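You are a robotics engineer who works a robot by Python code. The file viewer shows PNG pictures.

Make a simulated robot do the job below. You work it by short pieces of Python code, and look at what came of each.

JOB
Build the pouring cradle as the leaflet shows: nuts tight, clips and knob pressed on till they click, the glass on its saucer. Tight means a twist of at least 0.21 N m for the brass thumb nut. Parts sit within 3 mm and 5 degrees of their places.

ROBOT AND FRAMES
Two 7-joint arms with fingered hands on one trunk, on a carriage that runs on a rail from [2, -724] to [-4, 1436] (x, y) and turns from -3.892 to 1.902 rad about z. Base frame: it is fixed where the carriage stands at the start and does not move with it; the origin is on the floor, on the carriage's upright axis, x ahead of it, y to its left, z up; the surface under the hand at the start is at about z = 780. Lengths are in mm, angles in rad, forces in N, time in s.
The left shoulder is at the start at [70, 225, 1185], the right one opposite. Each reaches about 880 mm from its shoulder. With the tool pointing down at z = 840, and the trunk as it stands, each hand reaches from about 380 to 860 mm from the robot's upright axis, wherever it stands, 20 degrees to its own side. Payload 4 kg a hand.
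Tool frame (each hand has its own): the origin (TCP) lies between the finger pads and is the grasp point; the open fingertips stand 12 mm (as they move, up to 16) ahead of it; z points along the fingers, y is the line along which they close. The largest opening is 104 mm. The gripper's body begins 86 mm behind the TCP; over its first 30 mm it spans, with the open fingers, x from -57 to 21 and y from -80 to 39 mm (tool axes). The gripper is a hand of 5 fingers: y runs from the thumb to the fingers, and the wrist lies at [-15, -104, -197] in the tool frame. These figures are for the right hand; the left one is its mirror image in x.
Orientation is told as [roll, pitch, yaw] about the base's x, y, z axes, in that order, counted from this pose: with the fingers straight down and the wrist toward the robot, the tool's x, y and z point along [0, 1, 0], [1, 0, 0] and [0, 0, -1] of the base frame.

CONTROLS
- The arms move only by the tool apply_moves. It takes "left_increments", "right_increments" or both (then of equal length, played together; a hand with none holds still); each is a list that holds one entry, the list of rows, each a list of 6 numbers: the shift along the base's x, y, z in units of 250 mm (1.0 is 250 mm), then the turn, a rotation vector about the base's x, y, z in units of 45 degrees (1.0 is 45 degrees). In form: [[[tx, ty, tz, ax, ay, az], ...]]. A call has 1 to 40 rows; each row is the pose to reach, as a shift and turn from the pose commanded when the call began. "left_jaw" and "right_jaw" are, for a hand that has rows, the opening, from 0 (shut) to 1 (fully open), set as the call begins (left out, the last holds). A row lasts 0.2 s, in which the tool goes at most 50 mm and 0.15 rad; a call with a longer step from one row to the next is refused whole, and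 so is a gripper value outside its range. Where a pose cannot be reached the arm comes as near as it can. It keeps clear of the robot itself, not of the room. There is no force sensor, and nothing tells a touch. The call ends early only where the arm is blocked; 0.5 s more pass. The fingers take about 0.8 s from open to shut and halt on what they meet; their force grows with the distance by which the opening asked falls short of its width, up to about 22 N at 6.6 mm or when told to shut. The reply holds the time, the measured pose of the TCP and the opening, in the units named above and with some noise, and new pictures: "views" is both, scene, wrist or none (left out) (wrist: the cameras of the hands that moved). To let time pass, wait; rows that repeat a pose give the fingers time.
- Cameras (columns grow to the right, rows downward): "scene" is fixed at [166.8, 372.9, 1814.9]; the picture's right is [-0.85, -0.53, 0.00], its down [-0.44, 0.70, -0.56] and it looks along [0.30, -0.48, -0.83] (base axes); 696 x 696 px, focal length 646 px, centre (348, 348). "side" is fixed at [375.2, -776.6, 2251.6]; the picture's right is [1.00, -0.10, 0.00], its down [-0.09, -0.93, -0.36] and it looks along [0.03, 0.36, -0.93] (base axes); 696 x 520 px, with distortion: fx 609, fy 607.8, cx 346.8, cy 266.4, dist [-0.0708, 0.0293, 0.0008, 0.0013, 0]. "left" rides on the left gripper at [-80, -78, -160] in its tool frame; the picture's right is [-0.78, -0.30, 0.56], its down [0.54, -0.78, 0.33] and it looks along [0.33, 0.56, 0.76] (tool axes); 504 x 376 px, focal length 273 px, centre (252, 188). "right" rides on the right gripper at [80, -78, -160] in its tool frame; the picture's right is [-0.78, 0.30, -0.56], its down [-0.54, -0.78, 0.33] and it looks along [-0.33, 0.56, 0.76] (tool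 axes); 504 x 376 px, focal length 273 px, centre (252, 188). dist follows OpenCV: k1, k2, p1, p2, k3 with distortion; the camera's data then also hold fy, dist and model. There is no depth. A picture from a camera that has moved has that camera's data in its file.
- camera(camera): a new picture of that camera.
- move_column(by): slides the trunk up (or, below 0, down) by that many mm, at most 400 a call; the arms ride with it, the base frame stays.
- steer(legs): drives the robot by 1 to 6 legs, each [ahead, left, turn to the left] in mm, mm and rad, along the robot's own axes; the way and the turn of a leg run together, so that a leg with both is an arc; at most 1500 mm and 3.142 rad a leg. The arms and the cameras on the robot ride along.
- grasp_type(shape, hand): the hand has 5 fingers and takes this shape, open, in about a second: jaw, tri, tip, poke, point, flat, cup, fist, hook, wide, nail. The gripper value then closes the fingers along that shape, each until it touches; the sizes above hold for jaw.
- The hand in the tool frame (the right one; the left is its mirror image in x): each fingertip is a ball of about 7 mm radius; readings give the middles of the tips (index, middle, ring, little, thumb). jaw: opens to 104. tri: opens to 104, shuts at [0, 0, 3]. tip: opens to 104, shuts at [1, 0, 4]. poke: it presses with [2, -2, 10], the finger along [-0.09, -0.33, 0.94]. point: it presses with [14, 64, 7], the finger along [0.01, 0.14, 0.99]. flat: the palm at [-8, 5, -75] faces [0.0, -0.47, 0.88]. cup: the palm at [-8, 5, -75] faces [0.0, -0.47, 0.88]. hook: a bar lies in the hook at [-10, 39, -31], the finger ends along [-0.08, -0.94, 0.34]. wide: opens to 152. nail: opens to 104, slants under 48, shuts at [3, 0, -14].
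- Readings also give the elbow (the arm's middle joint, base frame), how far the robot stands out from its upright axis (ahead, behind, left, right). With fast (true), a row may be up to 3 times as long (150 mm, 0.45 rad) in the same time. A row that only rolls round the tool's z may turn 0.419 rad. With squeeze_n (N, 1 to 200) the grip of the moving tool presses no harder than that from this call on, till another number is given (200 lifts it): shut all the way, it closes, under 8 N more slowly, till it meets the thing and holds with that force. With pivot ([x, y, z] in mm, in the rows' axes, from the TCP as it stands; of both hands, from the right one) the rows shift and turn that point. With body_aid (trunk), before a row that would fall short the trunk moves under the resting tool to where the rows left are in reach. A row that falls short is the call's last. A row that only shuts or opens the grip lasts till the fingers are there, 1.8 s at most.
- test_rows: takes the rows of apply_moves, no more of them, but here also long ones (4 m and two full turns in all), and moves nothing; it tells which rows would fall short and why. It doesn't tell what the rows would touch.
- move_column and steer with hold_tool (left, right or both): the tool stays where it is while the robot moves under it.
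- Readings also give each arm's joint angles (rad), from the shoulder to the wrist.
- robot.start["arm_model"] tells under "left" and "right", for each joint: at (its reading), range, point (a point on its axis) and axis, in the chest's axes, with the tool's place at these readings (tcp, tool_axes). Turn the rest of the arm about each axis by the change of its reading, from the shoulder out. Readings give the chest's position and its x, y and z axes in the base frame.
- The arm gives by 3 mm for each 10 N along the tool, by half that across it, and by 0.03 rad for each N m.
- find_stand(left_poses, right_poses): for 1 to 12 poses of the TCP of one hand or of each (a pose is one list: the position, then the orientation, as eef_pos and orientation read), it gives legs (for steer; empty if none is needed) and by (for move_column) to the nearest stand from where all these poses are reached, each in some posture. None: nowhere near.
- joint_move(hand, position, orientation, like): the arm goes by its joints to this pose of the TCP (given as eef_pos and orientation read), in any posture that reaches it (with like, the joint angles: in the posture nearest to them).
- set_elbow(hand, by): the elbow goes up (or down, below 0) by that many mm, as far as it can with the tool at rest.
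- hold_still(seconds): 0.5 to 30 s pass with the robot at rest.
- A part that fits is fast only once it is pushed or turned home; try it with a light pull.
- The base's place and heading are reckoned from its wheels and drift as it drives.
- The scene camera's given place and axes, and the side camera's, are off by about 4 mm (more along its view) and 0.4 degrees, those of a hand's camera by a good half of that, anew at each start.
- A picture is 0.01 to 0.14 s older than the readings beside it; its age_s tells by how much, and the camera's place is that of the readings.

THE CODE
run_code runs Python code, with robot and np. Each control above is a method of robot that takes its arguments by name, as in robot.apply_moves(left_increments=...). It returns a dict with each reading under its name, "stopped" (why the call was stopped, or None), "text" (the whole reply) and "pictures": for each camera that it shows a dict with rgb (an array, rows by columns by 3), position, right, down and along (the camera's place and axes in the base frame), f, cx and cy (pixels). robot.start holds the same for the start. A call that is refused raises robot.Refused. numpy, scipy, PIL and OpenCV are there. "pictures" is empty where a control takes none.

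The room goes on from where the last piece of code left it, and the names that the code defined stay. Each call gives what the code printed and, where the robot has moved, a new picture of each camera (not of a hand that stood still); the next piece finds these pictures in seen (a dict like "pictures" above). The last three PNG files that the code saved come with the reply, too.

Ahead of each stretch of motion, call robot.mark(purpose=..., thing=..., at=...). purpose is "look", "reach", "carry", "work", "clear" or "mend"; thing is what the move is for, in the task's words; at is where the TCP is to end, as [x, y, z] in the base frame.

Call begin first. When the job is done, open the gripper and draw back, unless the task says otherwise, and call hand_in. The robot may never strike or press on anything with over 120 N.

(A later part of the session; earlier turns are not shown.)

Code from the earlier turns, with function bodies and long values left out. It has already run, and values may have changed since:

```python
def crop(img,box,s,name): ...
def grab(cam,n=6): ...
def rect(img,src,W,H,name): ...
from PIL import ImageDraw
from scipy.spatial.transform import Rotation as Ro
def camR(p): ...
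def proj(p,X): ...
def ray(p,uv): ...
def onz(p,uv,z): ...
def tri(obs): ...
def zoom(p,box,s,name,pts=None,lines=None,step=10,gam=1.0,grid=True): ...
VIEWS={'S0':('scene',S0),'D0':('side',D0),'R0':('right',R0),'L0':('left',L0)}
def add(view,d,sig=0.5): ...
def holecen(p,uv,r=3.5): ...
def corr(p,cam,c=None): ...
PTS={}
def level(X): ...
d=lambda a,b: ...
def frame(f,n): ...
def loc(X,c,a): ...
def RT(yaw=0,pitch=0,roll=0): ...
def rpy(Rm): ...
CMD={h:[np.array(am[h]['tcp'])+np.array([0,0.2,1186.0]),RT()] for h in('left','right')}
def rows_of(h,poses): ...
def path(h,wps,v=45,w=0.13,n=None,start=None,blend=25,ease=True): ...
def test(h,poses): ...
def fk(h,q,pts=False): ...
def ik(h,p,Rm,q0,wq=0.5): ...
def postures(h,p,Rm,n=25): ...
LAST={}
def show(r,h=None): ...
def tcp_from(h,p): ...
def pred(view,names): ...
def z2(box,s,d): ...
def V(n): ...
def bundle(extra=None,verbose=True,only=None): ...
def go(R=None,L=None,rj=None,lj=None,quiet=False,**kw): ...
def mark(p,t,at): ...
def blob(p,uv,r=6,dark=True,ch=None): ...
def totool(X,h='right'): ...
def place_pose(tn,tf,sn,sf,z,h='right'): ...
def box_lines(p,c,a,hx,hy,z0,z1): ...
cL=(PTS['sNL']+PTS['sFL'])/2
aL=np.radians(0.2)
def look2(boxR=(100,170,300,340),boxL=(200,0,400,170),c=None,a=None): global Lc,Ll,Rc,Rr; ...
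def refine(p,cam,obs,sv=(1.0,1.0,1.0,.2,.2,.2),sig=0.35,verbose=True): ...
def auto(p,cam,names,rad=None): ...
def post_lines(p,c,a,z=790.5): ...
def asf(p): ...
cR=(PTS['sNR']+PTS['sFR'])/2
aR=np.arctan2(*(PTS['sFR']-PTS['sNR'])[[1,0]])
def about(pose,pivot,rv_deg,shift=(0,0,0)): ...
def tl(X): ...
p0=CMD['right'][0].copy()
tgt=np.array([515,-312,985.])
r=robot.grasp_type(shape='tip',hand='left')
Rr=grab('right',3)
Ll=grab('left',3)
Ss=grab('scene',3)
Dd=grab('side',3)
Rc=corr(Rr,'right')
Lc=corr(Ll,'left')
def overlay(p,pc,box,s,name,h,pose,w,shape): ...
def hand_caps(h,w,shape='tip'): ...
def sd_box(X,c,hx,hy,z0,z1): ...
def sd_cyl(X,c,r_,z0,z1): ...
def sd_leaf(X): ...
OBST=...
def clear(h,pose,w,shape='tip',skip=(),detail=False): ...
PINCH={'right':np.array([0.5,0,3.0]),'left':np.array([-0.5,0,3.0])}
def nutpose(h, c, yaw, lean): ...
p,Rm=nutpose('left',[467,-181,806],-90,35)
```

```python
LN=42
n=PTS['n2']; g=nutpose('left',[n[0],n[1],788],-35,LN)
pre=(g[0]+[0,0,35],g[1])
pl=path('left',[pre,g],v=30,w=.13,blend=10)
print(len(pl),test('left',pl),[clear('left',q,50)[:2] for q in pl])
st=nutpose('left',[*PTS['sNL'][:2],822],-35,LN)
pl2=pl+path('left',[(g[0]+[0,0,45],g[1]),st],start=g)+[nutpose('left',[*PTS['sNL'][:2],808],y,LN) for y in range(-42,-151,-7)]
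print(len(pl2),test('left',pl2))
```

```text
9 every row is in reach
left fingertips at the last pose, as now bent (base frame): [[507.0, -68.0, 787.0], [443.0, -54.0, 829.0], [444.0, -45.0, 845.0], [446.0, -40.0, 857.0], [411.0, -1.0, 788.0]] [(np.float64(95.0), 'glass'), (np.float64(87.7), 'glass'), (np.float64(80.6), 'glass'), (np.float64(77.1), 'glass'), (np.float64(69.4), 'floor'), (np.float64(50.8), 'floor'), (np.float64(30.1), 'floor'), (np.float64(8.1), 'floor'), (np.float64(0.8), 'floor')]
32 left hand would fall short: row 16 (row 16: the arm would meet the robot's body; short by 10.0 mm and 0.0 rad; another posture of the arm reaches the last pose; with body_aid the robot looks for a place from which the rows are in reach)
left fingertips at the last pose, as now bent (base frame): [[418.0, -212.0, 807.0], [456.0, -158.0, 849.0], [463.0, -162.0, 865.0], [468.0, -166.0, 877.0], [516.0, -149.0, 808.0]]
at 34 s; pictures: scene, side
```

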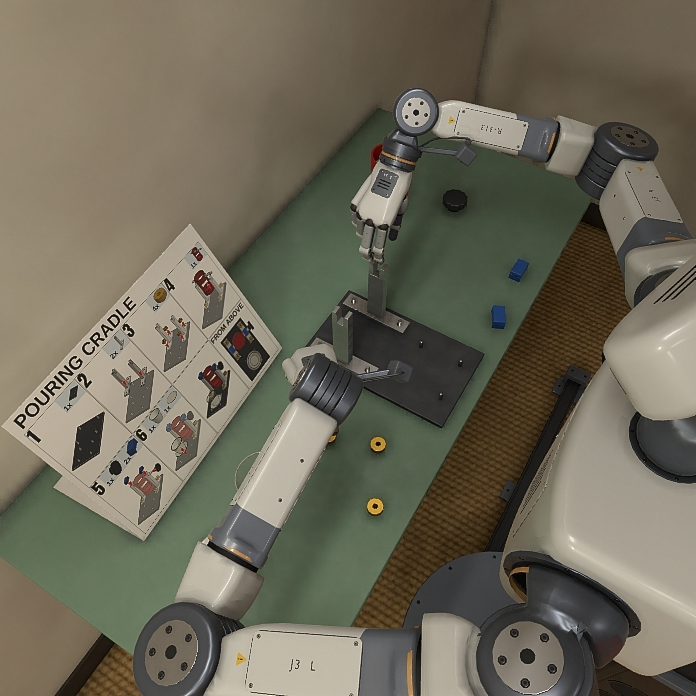

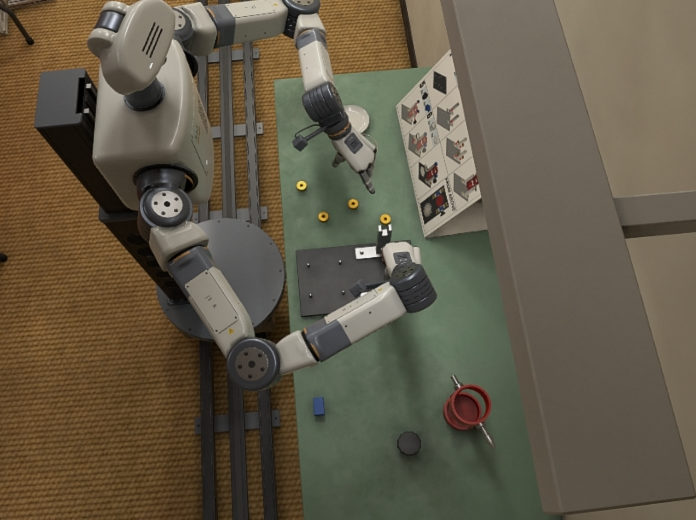

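```python
for LN,y0 in [(42,-42),(40,-40),(38,-42),(42,-48)]:
    g=nutpose('left',[n[0],n[1],788],y0,LN); pl=path('left',[(g[0]+[0,0,35],g[1]),g],v=30,w=.13,blend=10)
    st=nutpose('left',[*PTS['sNL'][:2],822],y0,LN)
    pl2=pl+path('left',[(g[0]+[0,0,45],g[1]),st],start=g)+[nutpose('left',[*PTS['sNL'][:2],808],y,LN) for y in range(y0,-151,-7)]
    print(LN,y0,len(pl2),test('left',pl2).split('\n')[0],clear('left',nutpose('left',[*PTS['sNL'][:2],808],y0,LN),36,skip=('plate',)))
```

```text
42 -42 32 every row is in reach (np.float64(11.3), 'postL', [44.0, 22.0, -45.0])
40 -40 32 every row is in reach (np.float64(8.8), 'postL', [44.0, 22.0, -45.0])
38 -42 32 every row is in reach (np.float64(7.5), 'postL', [44.0, 22.0, -45.0])
42 -48 31 every row is in reach (np.float64(13.3), 'postL', [44.0, 22.0, -45.0])
at 34 s; pictures: scene, side
```

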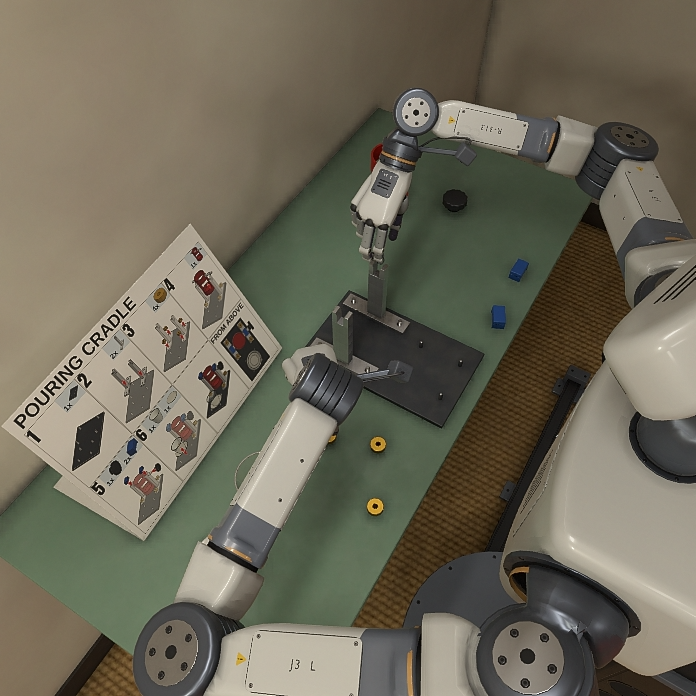

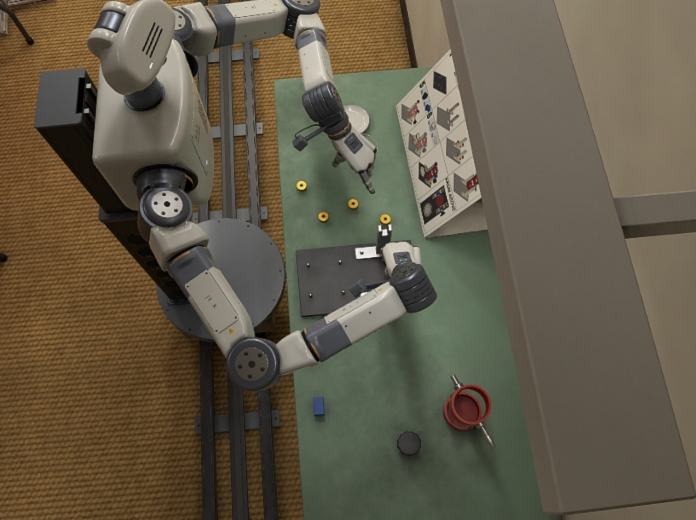

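```python
LN,Y0=42,-43
g=nutpose('left',[n[0],n[1],788.5],Y0,LN); pl=path('left',[(g[0]+[0,0,35],g[1]),g],v=28,w=.13,blend=10)
mark('reach','first thumb nut',g[0])
r=go(None,pl,lj=0.41); print(r['left_fingertips'])
Rr=grab('right',3); Ll=grab('left',3); Ss=grab('scene',3)
Rc=corr(Rr,'right'); Lc=corr(Ll,'left')
def circ(p,c,r_,z): return proj(p,[[c[0]+r_*np.cos(t),c[1]+r_*np.sin(t),z] for t in np.linspace(0,2*np.pi,41)])
def tips(h,r=None):
    r=r or LAST; return CMD[h][0]+np.array(r[h+'_fingertips'])[[0,4]]@CMD[h][1].T
zoom(Ll,(200,170,330,320),8,'a.png',gam=.7,lines=[circ(Lc,n,14,793.4),circ(Lc,n,14,779)],pts=proj(Lc,tips('left')))
zoom(Rr,(160,50,270,140),10,'b.png',gam=.7,lines=[circ(Rc,n,14,793.4)],pts=proj(Rc,tips('left')))
```

```text
t 36.4 stopped None chest [-0.6, -0.5, 1185.1]
left [460.8 -36.9 792.1] d [ 1.84 -1.13  1.04] drot [ 0.   -0.16 -0.03] w 42.0 q [1.091, 0.131, -1.888, 1.84, 0.101, -1.646, 0.899]
[[0.2, 27.7, 4.2], [8.9, -3.8, -46.1], [24.6, -7.0, -55.1], [36.9, -7.5, -60.7], [-0.3, -29.8, 3.2]]
at 36 s; pictures: scene, left, side, a.png, b.png
```

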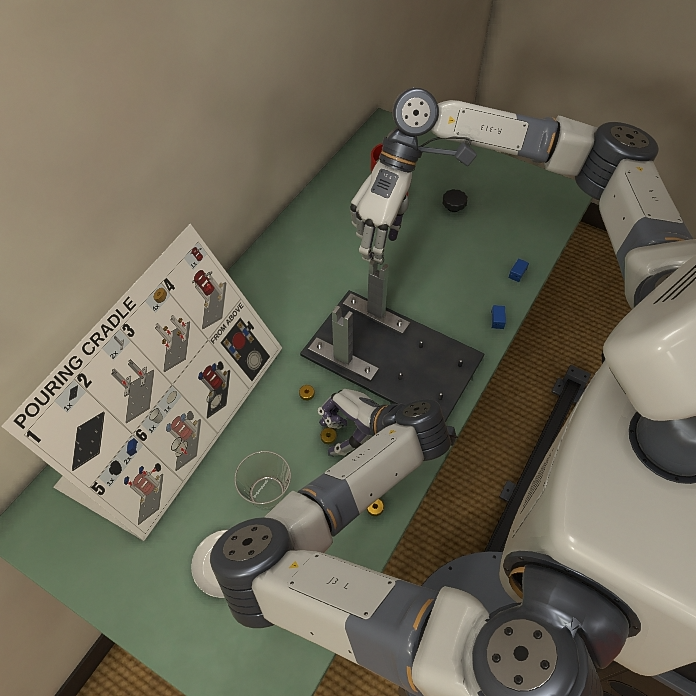

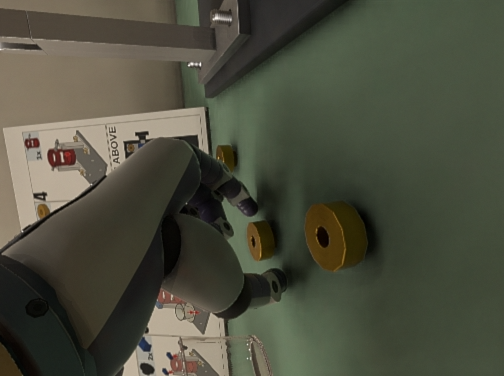

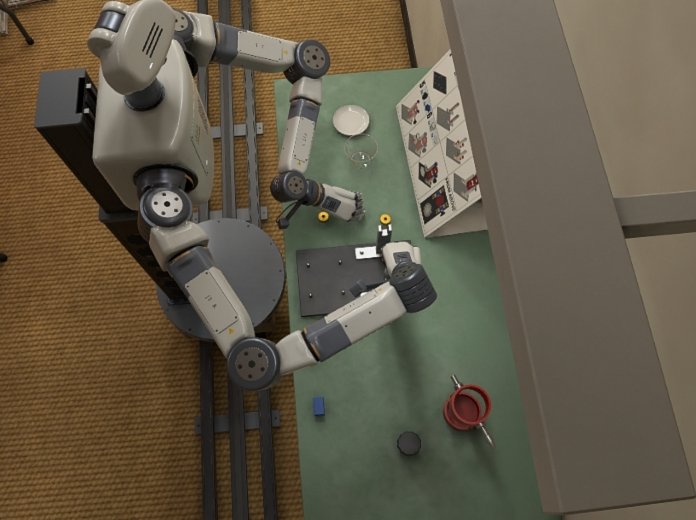

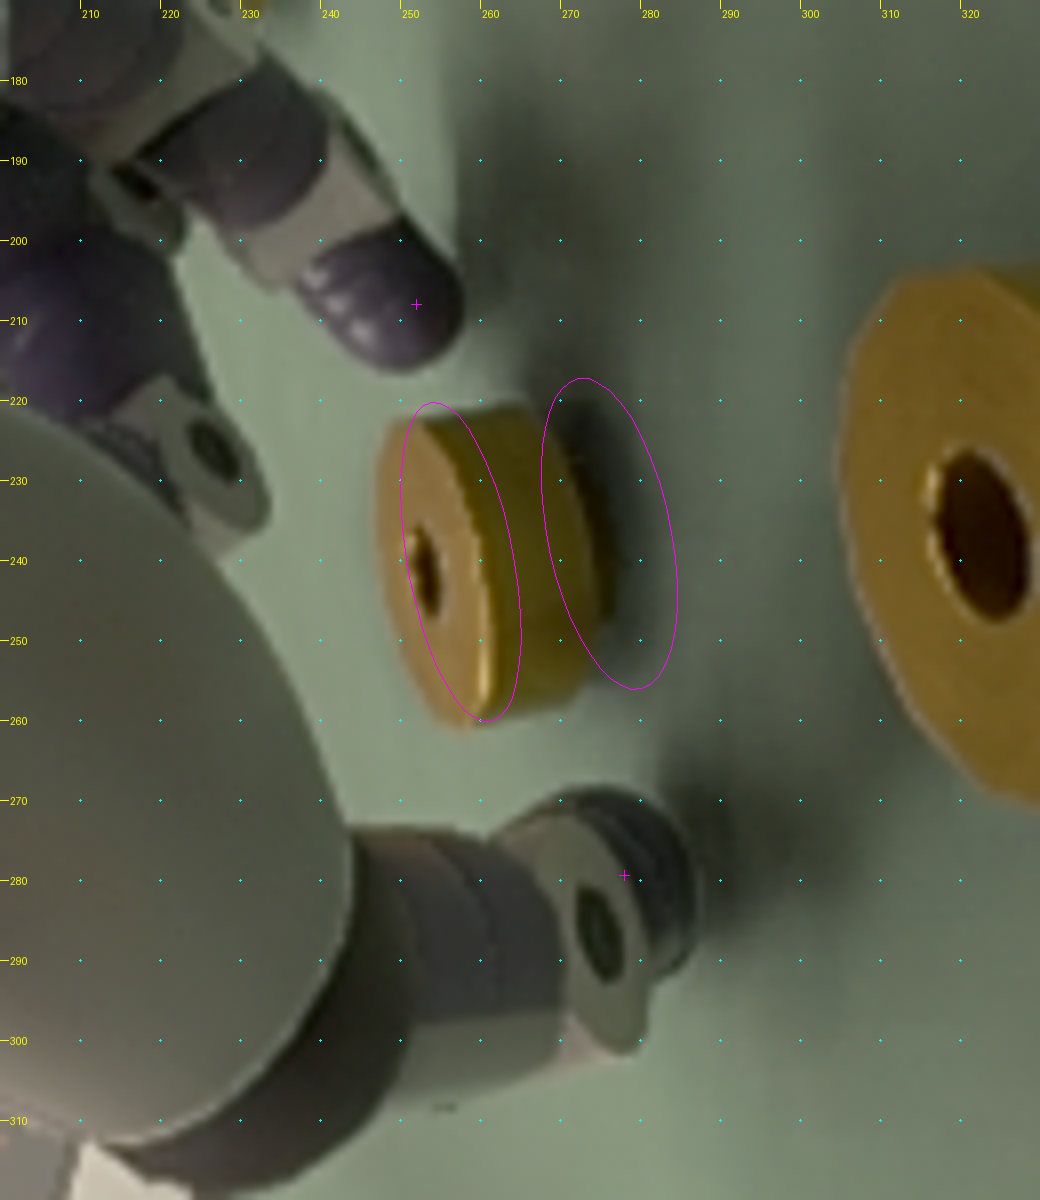

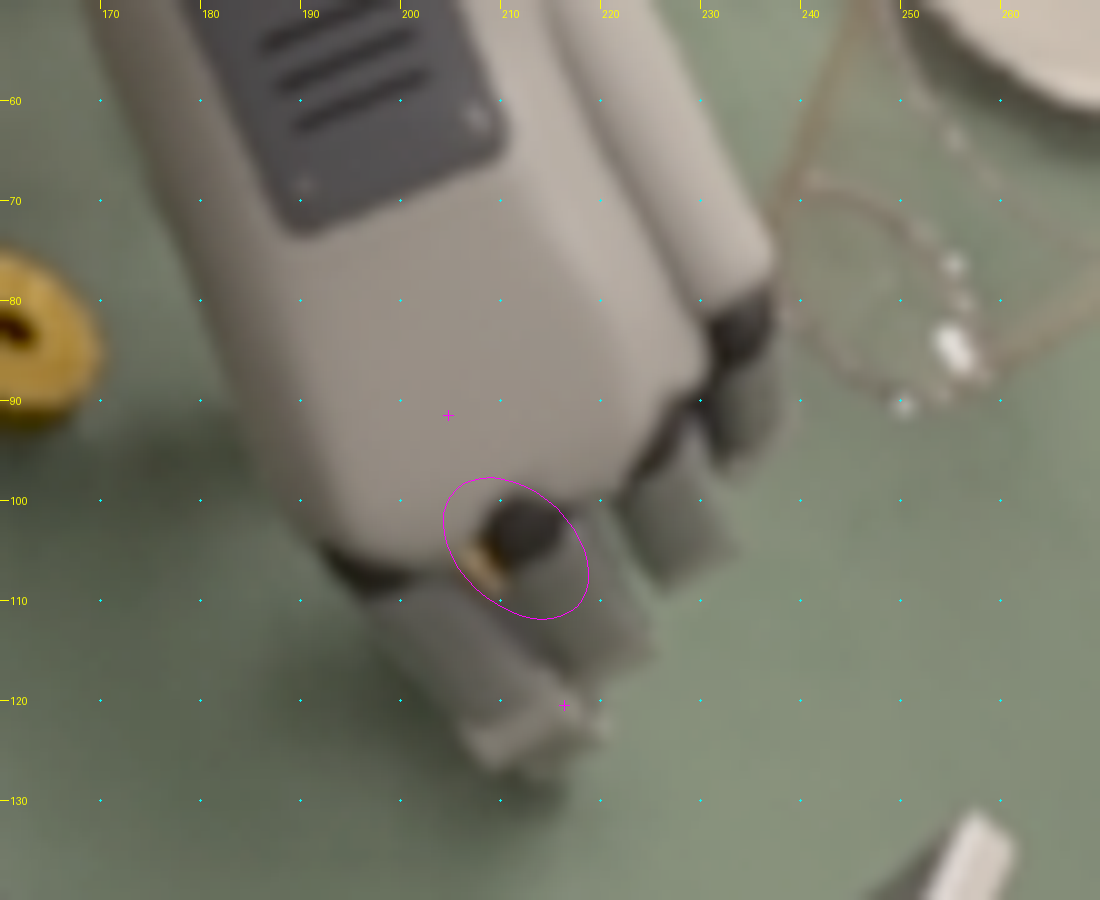

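```python
L4=Ll; VIEWS['L4']=('left',L4)
zoom(L4,(180,0,380,280),5,'a.png',gam=.6,pts=pred('L4',list(PTS)))
r=go(None,[CMD['left']],lj=0.0,squeeze_n=10); print(r['left_fingertips'])
Ll=grab('left',3); Lc=corr(Ll,'left'); Ss=grab('scene',3); Sc=corr(Ss,'scene')
zoom(Ll,(200,170,330,320),8,'b.png',gam=.7,lines=[circ(Lc,n,14,793.4)],pts=proj(Lc,tips('left')))
zoom(Ss,(305,405,365,465),16,'c.png',gam=.7,lines=[circ(Sc,n,14,793.4)],pts=proj(Sc,tips('left')))
```

```text
t 37.6 stopped None chest [-0.7, -0.6, 1185.1]
left [460.7 -37.  792.1] d [ 1.74 -1.23  1.04] drot [ 0.   -0.16 -0.03] w 20.3 q [1.093, 0.133, -1.888, 1.84, 0.103, -1.644, 0.899]
[[0.1, 18.5, 3.6], [8.9, -3.8, -46.1], [24.6, -7.0, -55.1], [36.9, -7.5, -60.7], [0.7, -19.2, 2.5]]
at 38 s; pictures: scene, left, side, a.png, b.png, c.png
```

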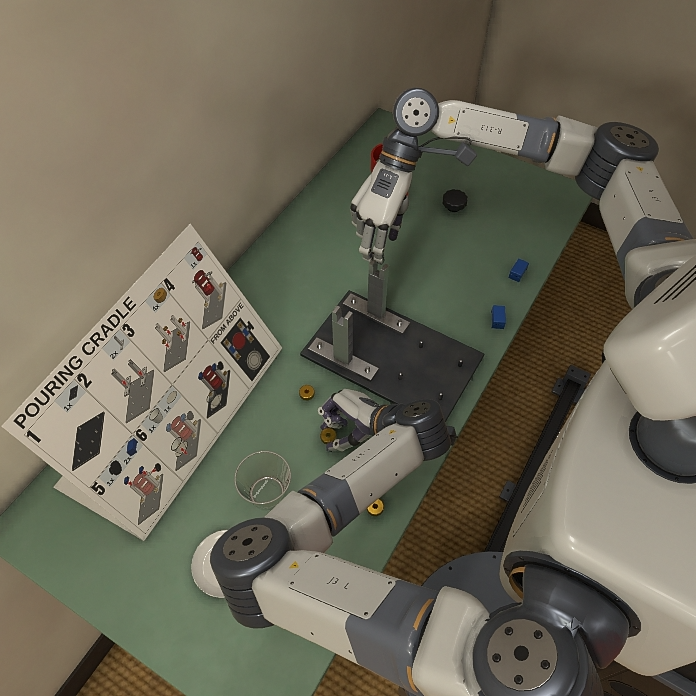

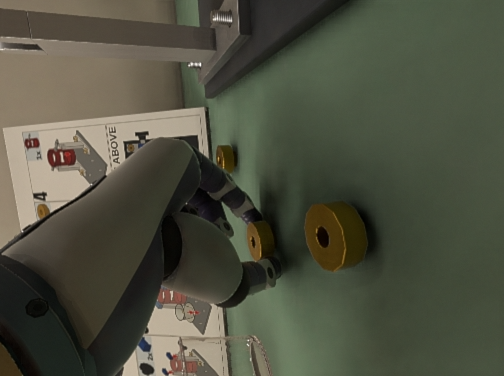

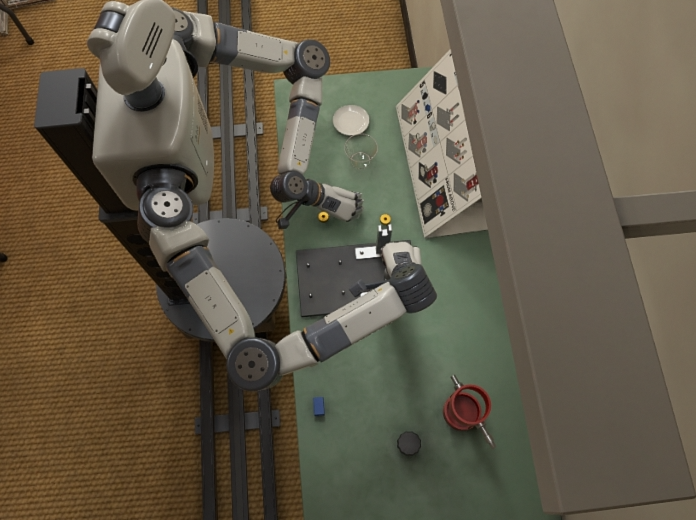

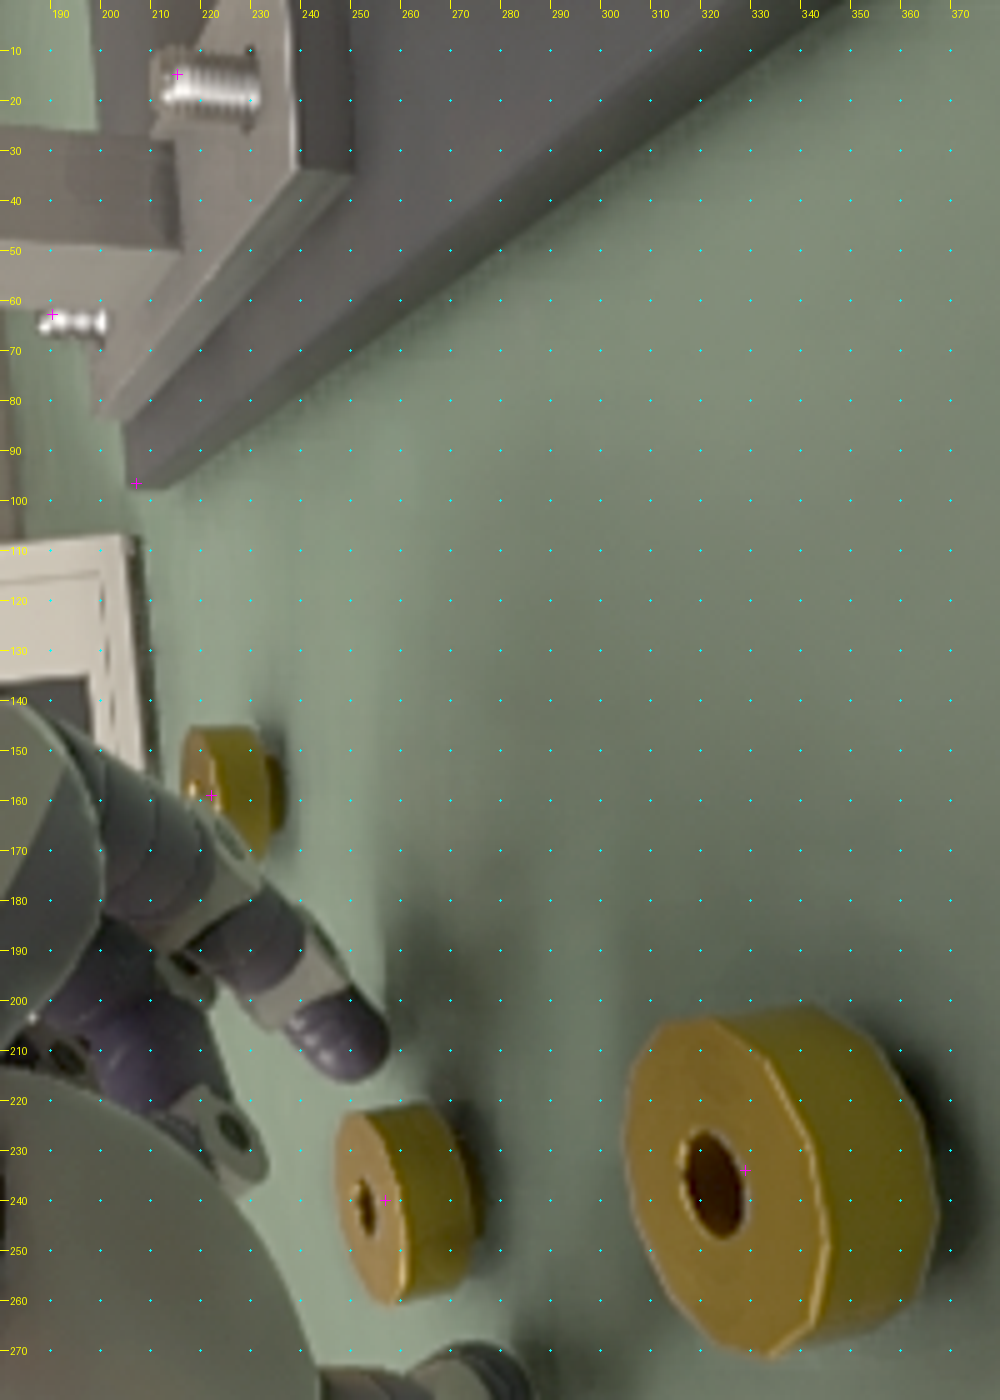

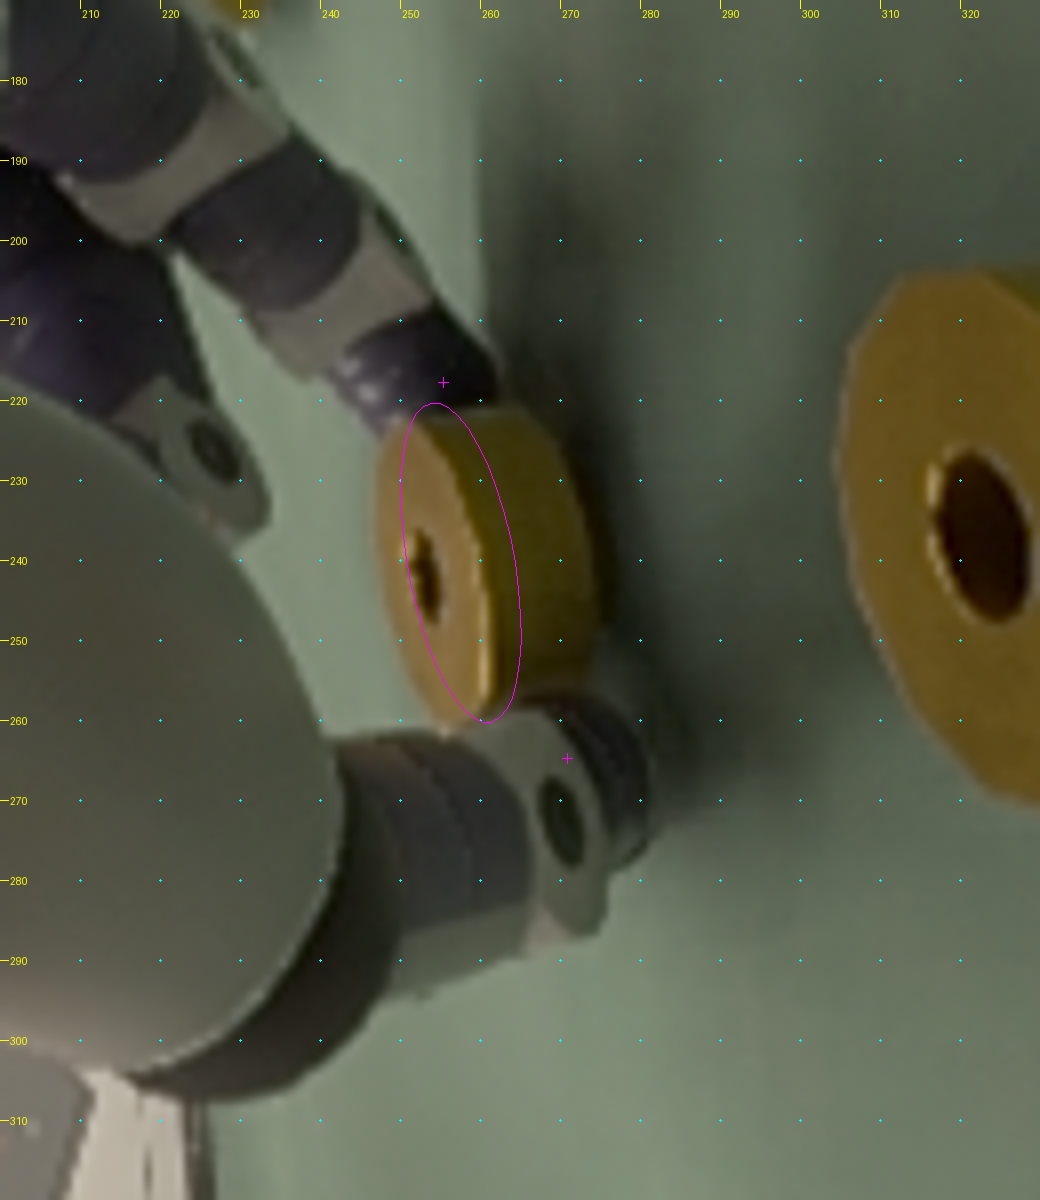

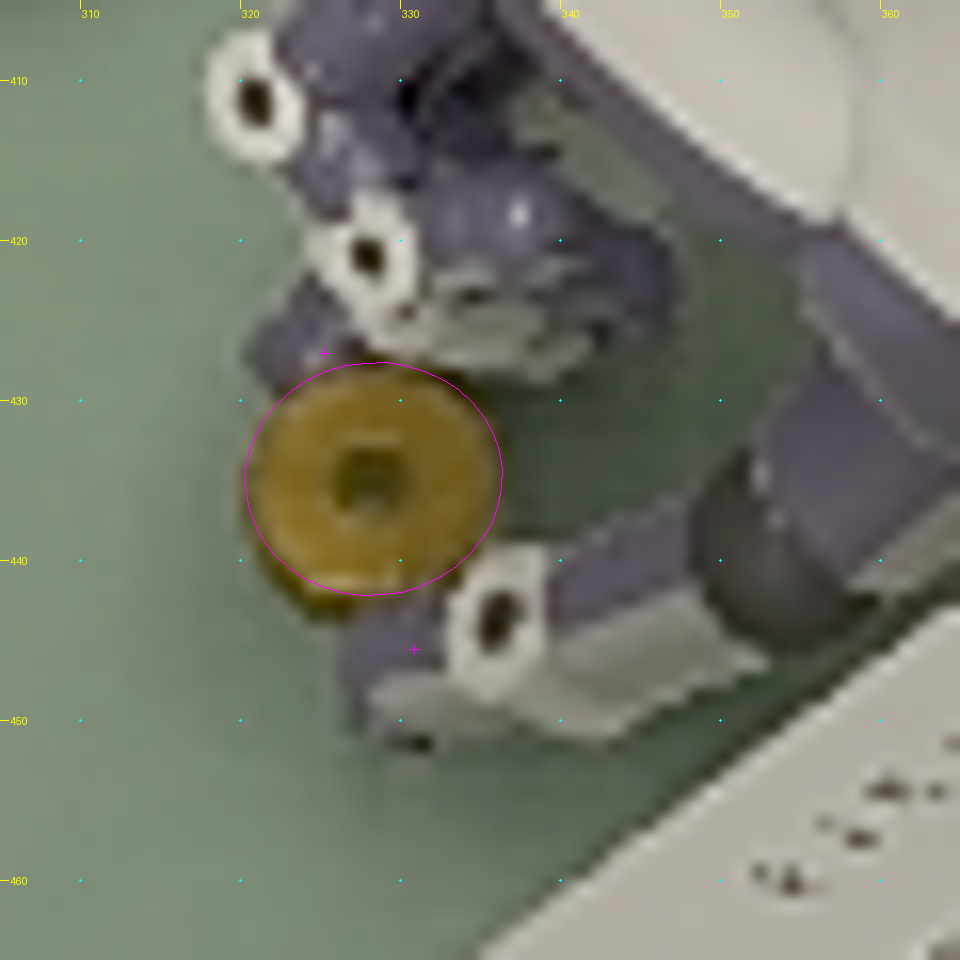

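```python
add('L4',dict(n3=(322.6,236.6),n2=(252.9,241.7),sNL=(212.2,16.0),cFL=(205.2,97.5),n1=(219.3,158.3)),sig=0.5)
add('L4',dict(sFL=(188.3,64)),sig=0.8)
bundle(level,only=['n1','n2','n3','n4','sNL','sNR','sFL','sFR','cFL','pFL'])
cL=(PTS['sNL']+PTS['sFL'])/2; cR=(PTS['sNR']+PTS['sFR'])/2
dzc=PTS['n2'][2]-793.4; print('dz',dzc)
Lp=Ll
g=[CMD['left'][0].copy(),CMD['left'][1].copy()]
hov=g[0]+(PTS['sNL']-PTS['n2'])+[0,0,14.5+6]
pl=path('left',[(g[0]+[0,0,48],g[1]),(hov+[-6,25,8],g[1]),(hov,g[1])],v=30,blend=12)
print([clear('left',q,24)[:2] for q in pl])
mark('carry','first thumb nut',hov-[0,0,10])
r=go(None,pl); print(r['left_fingertips'])
Rr=grab('right',3); Ll=grab('left',3); Ss=grab('scene',3)
Rc=corr(Rr,'right'); Lc=corr(Ll,'left'); Sc=corr(Ss,'scene'); s=PTS['sNL']; zt=s[2]+20.5
zoom(Ll,(200,170,340,320),8,'a.png',gam=.6,lines=[circ(Lc,s,14,zt),circ(Lc,s,3.5,s[2])])
zoom(Rr,(140,120,220,190),12,'b.png',gam=.6,lines=[circ(Rc,s,14,zt)])
zoom(Ss,(340,335,400,395),16,'c.png',gam=.6,lines=[circ(Sc,s,14,zt)])
```

```text
rms 0.34800565100670244
scene [-0.91  1.12  3.73  0.27 -0.07 -0.41] [3.   3.22 3.22 0.15 0.14 0.14]
side [ 0.64 -0.35  2.47 -0.03  0.16 -0.09] [3.33 3.32 4.04 0.13 0.13 0.16]
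left [-1.37 -0.82 -0.58 -0.02  0.02  0.11] [1.3  1.05 1.2  0.15 0.14 0.14]
right [ 0.01 -0.64 -1.26 -0.19 -0.09  0.13] [1.02 0.97 1.32 0.13 0.11 0.13]
R1 [ 0.19 -0.23 -0.31 -0.12 -0.    0.01]
R2 [-0.07 -0.01 -0.05 -0.03  0.    0.04]
L1 [-0.4  -0.12 -0.16 -0.06  0.02 -0.02]
L4 [ 0.34 -0.23  0.17  0.   -0.04  0.05]
cFL [ 597.55 -153.82  792.71] [0.93 0.8  1.42]
n1 [540.2  -88.9  796.07] [0.94 0.83 1.36]
n2 [459.97 -35.11 796.06] [0.96 0.85 1.36]
n3 [377.71 -65.26 796.03] [0.94 0.84 1.35]
n4 [326.16  33.72 796.06] [1.2  1.21 1.37]
pFL [ 409.68 -201.99  808.42] [0.8  0.8  1.39]
sFL [ 570.8  -180.72  812.32] [0.84 0.76 1.38]
sFR [ 571.06 -304.94  812.35] [0.78 0.78 1.39]
sNL [ 466.83 -181.07  812.35] [0.8  0.75 1.38]
sNR [ 466.92 -305.    812.34] [0.73 0.74 1.39]
  big L4 n1 [0.1  1.06]
dz 2.6644125829907352
[(np.float64(8.5), 'floor'), (np.float64(29.6), 'floor'), (np.float64(48.6), 'floor'), (np.float64(48.4), 'floor'), (np.float64(33.0), 'postL'), (np.float64(20.6), 'postL'), (np.float64(12.8), 'postL'), (np.float64(10.4), 'postL'), (np.float64(11.3), 'postL')]
t 39.8 stopped None chest [-0.5, -0.6, 1185.4]
left [ 467.2 -182.7  826.8] d [ 1.38 -0.97 -1.05] drot [ 0.08 -0.08 -0.03] w 21.5 q [0.927, -0.253, -1.625, 1.419, 0.005, -1.653, 0.627]
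[[0.1, 17.2, 3.7], [7.6, -2.0, -58.5], [26.1, -4.3, -65.5], [36.8, -5.9, -71.6], [-0.3, -19.3, 3.1]]
at 40 s; pictures: scene, left, side, a.png, b.png, c.png
```

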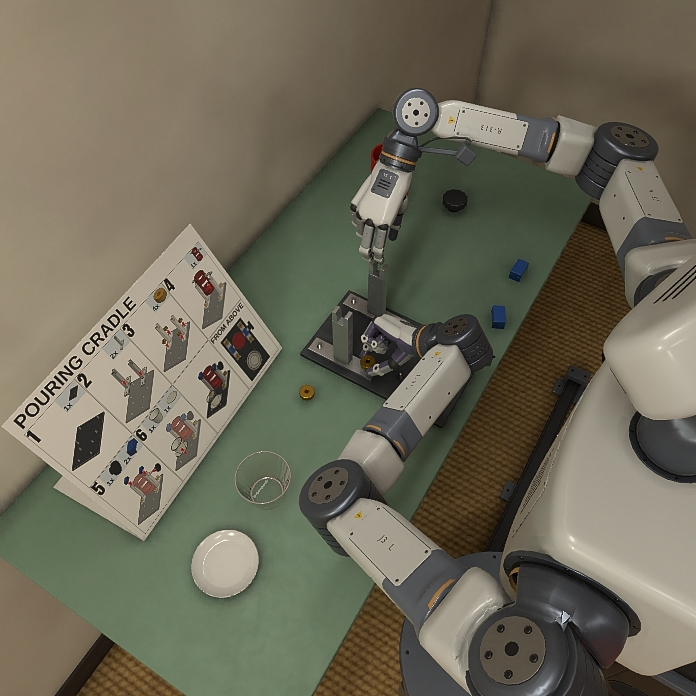

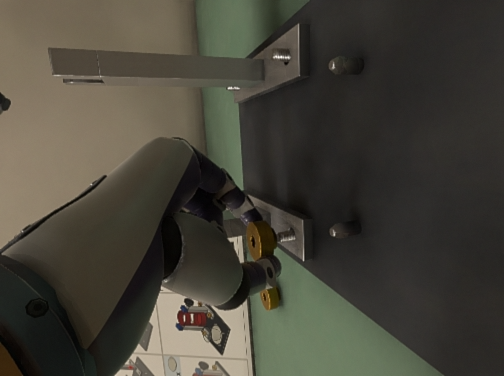

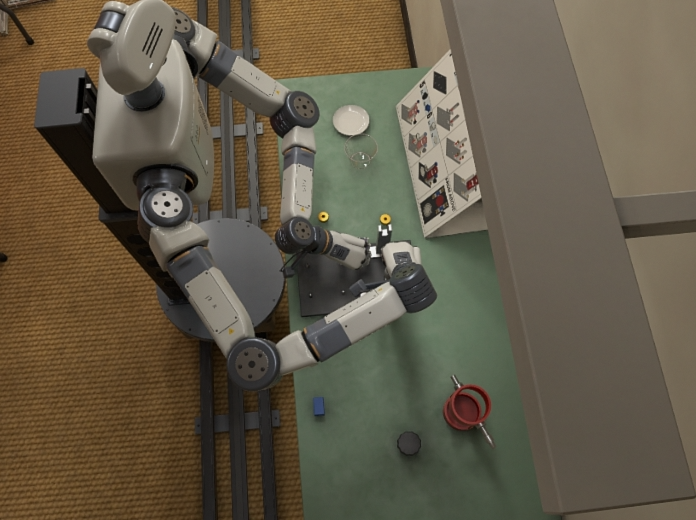

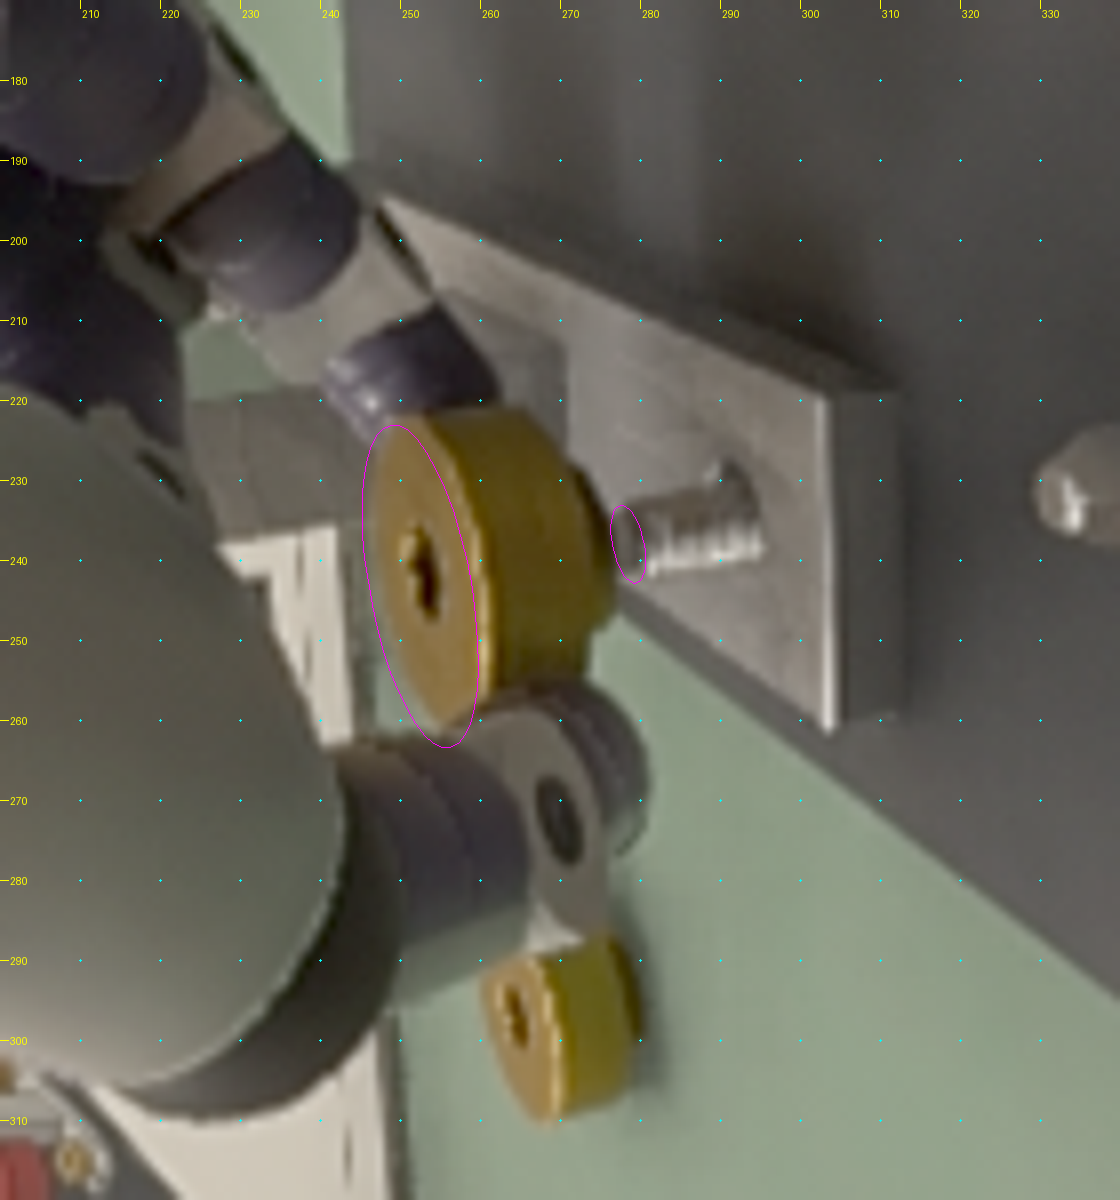

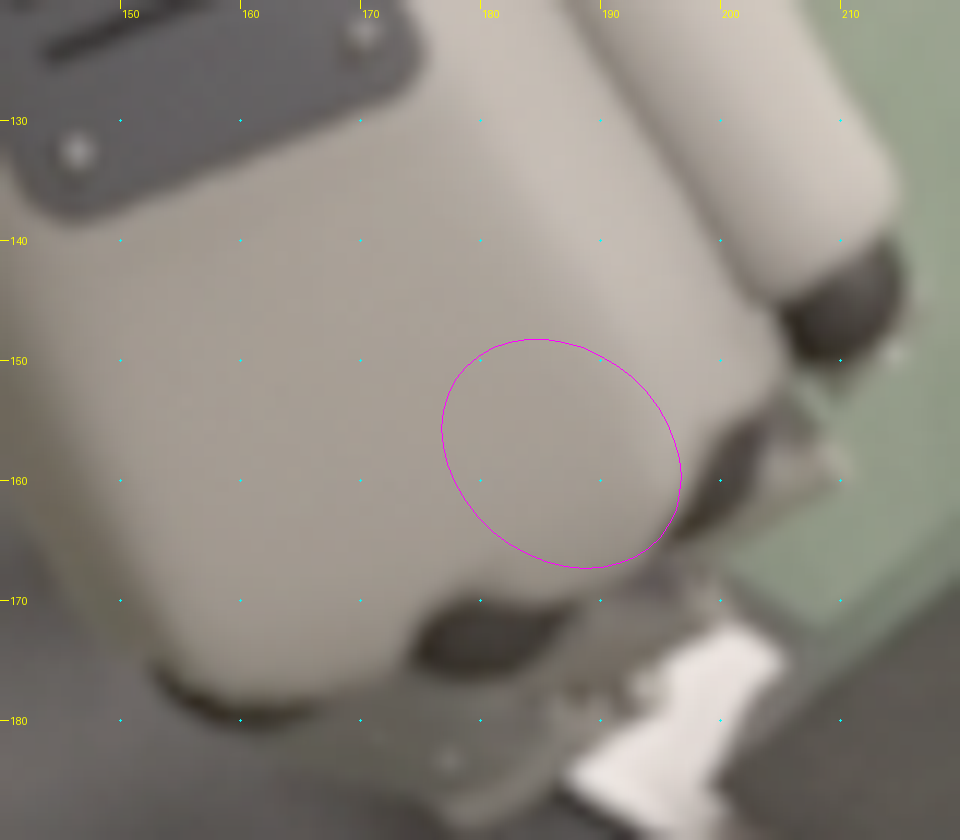

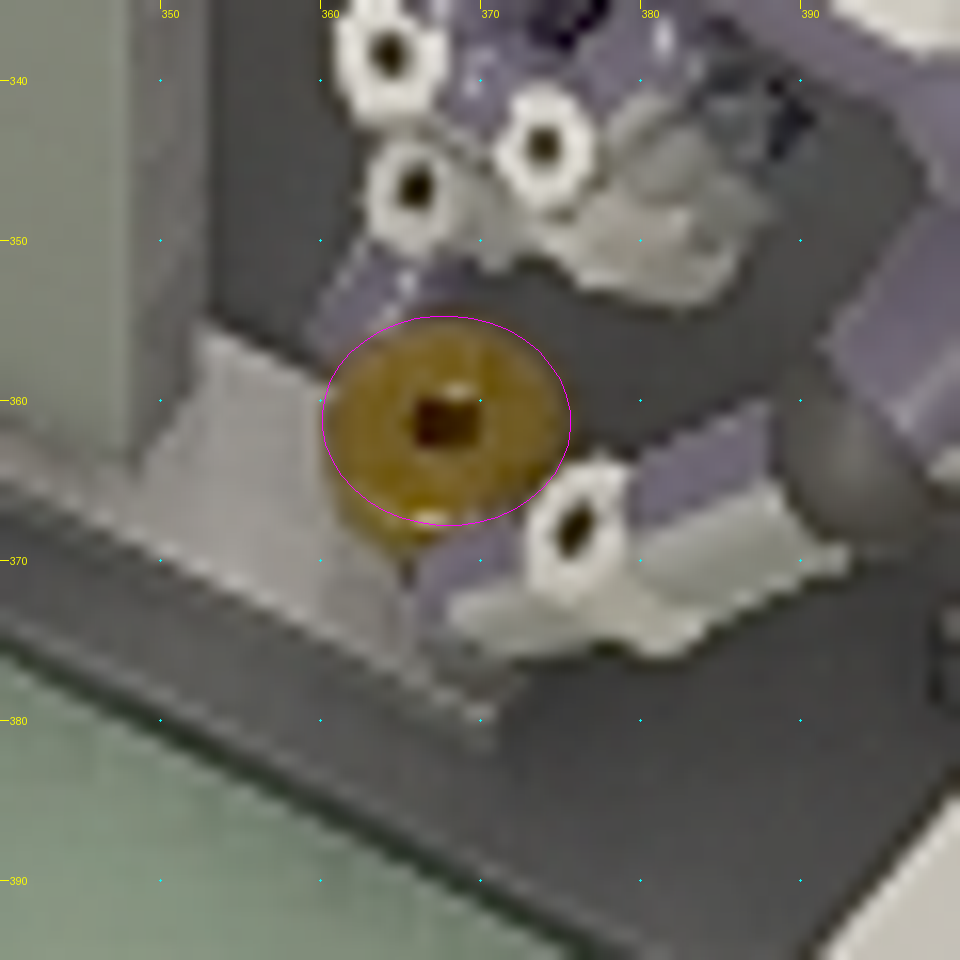

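```python
ZT=781.5; ZP=792.7; ZF=800.5
OBST['floor']=lambda X:X[:,2]-ZT
OBST['postL']=lambda X:sd_box(X,cL,15.7,8.2,790,943); OBST['postR']=lambda X:sd_box(X,cR,15.7,8.2,790,943)
Lc0=refine(Ll,'left',[('sNL',(279.3,237.4)),('n1',(264.5,297.2))],verbose=True)
nutT=tri([(Lc0,(252.9,241.5)),(Sc,(367.9,361.4))]); print(nutT, nutT[0]-PTS['sNL'])
h0=[CMD['left'][0].copy(),CMD['left'][1].copy()]
off=(PTS['sNL']-nutT[0])*[1,1,0]
r=go(None,path('left',[(h0[0]+off+[0,0,-4],h0[1]),(h0[0]+off+[0,0,-9.5],h0[1])],v=3.5,blend=1)); print(r['left_fingertips'])
Ll=grab('left',3); Lc=corr(Ll,'left'); Ss=grab('scene',3)
zoom(Ll,(200,170,340,320),8,'a.png',gam=.6,lines=[circ(Lc,s,14,s[2]+11),circ(Lc,s,3.5,s[2])])
```

```text
refine left [-0.51  0.67  0.44 -0.08 -0.02  0.05] res 0.25533107532749
(array([ 467.08, -181.47,  832.27]), [array([0.4, 0.4]), array([-0. , -0.2])]) [ 0.25 -0.4  19.92]
t 41.1 stopped None chest [-0.4, -0.6, 1185.0]
left [ 465.7 -183.3  818.3] d [ 0.13 -1.97 -0.05] drot [ 0.08 -0.08 -0.03] w 21.5 q [0.892, -0.25, -1.616, 1.407, -0.031, -1.639, 0.614]
[[0.1, 17.2, 3.7], [7.6, -2.0, -58.5], [26.1, -4.3, -65.5], [36.8, -5.9, -71.6], [-0.3, -19.3, 3.1]]
at 41 s; pictures: scene, left, side, a.png
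```

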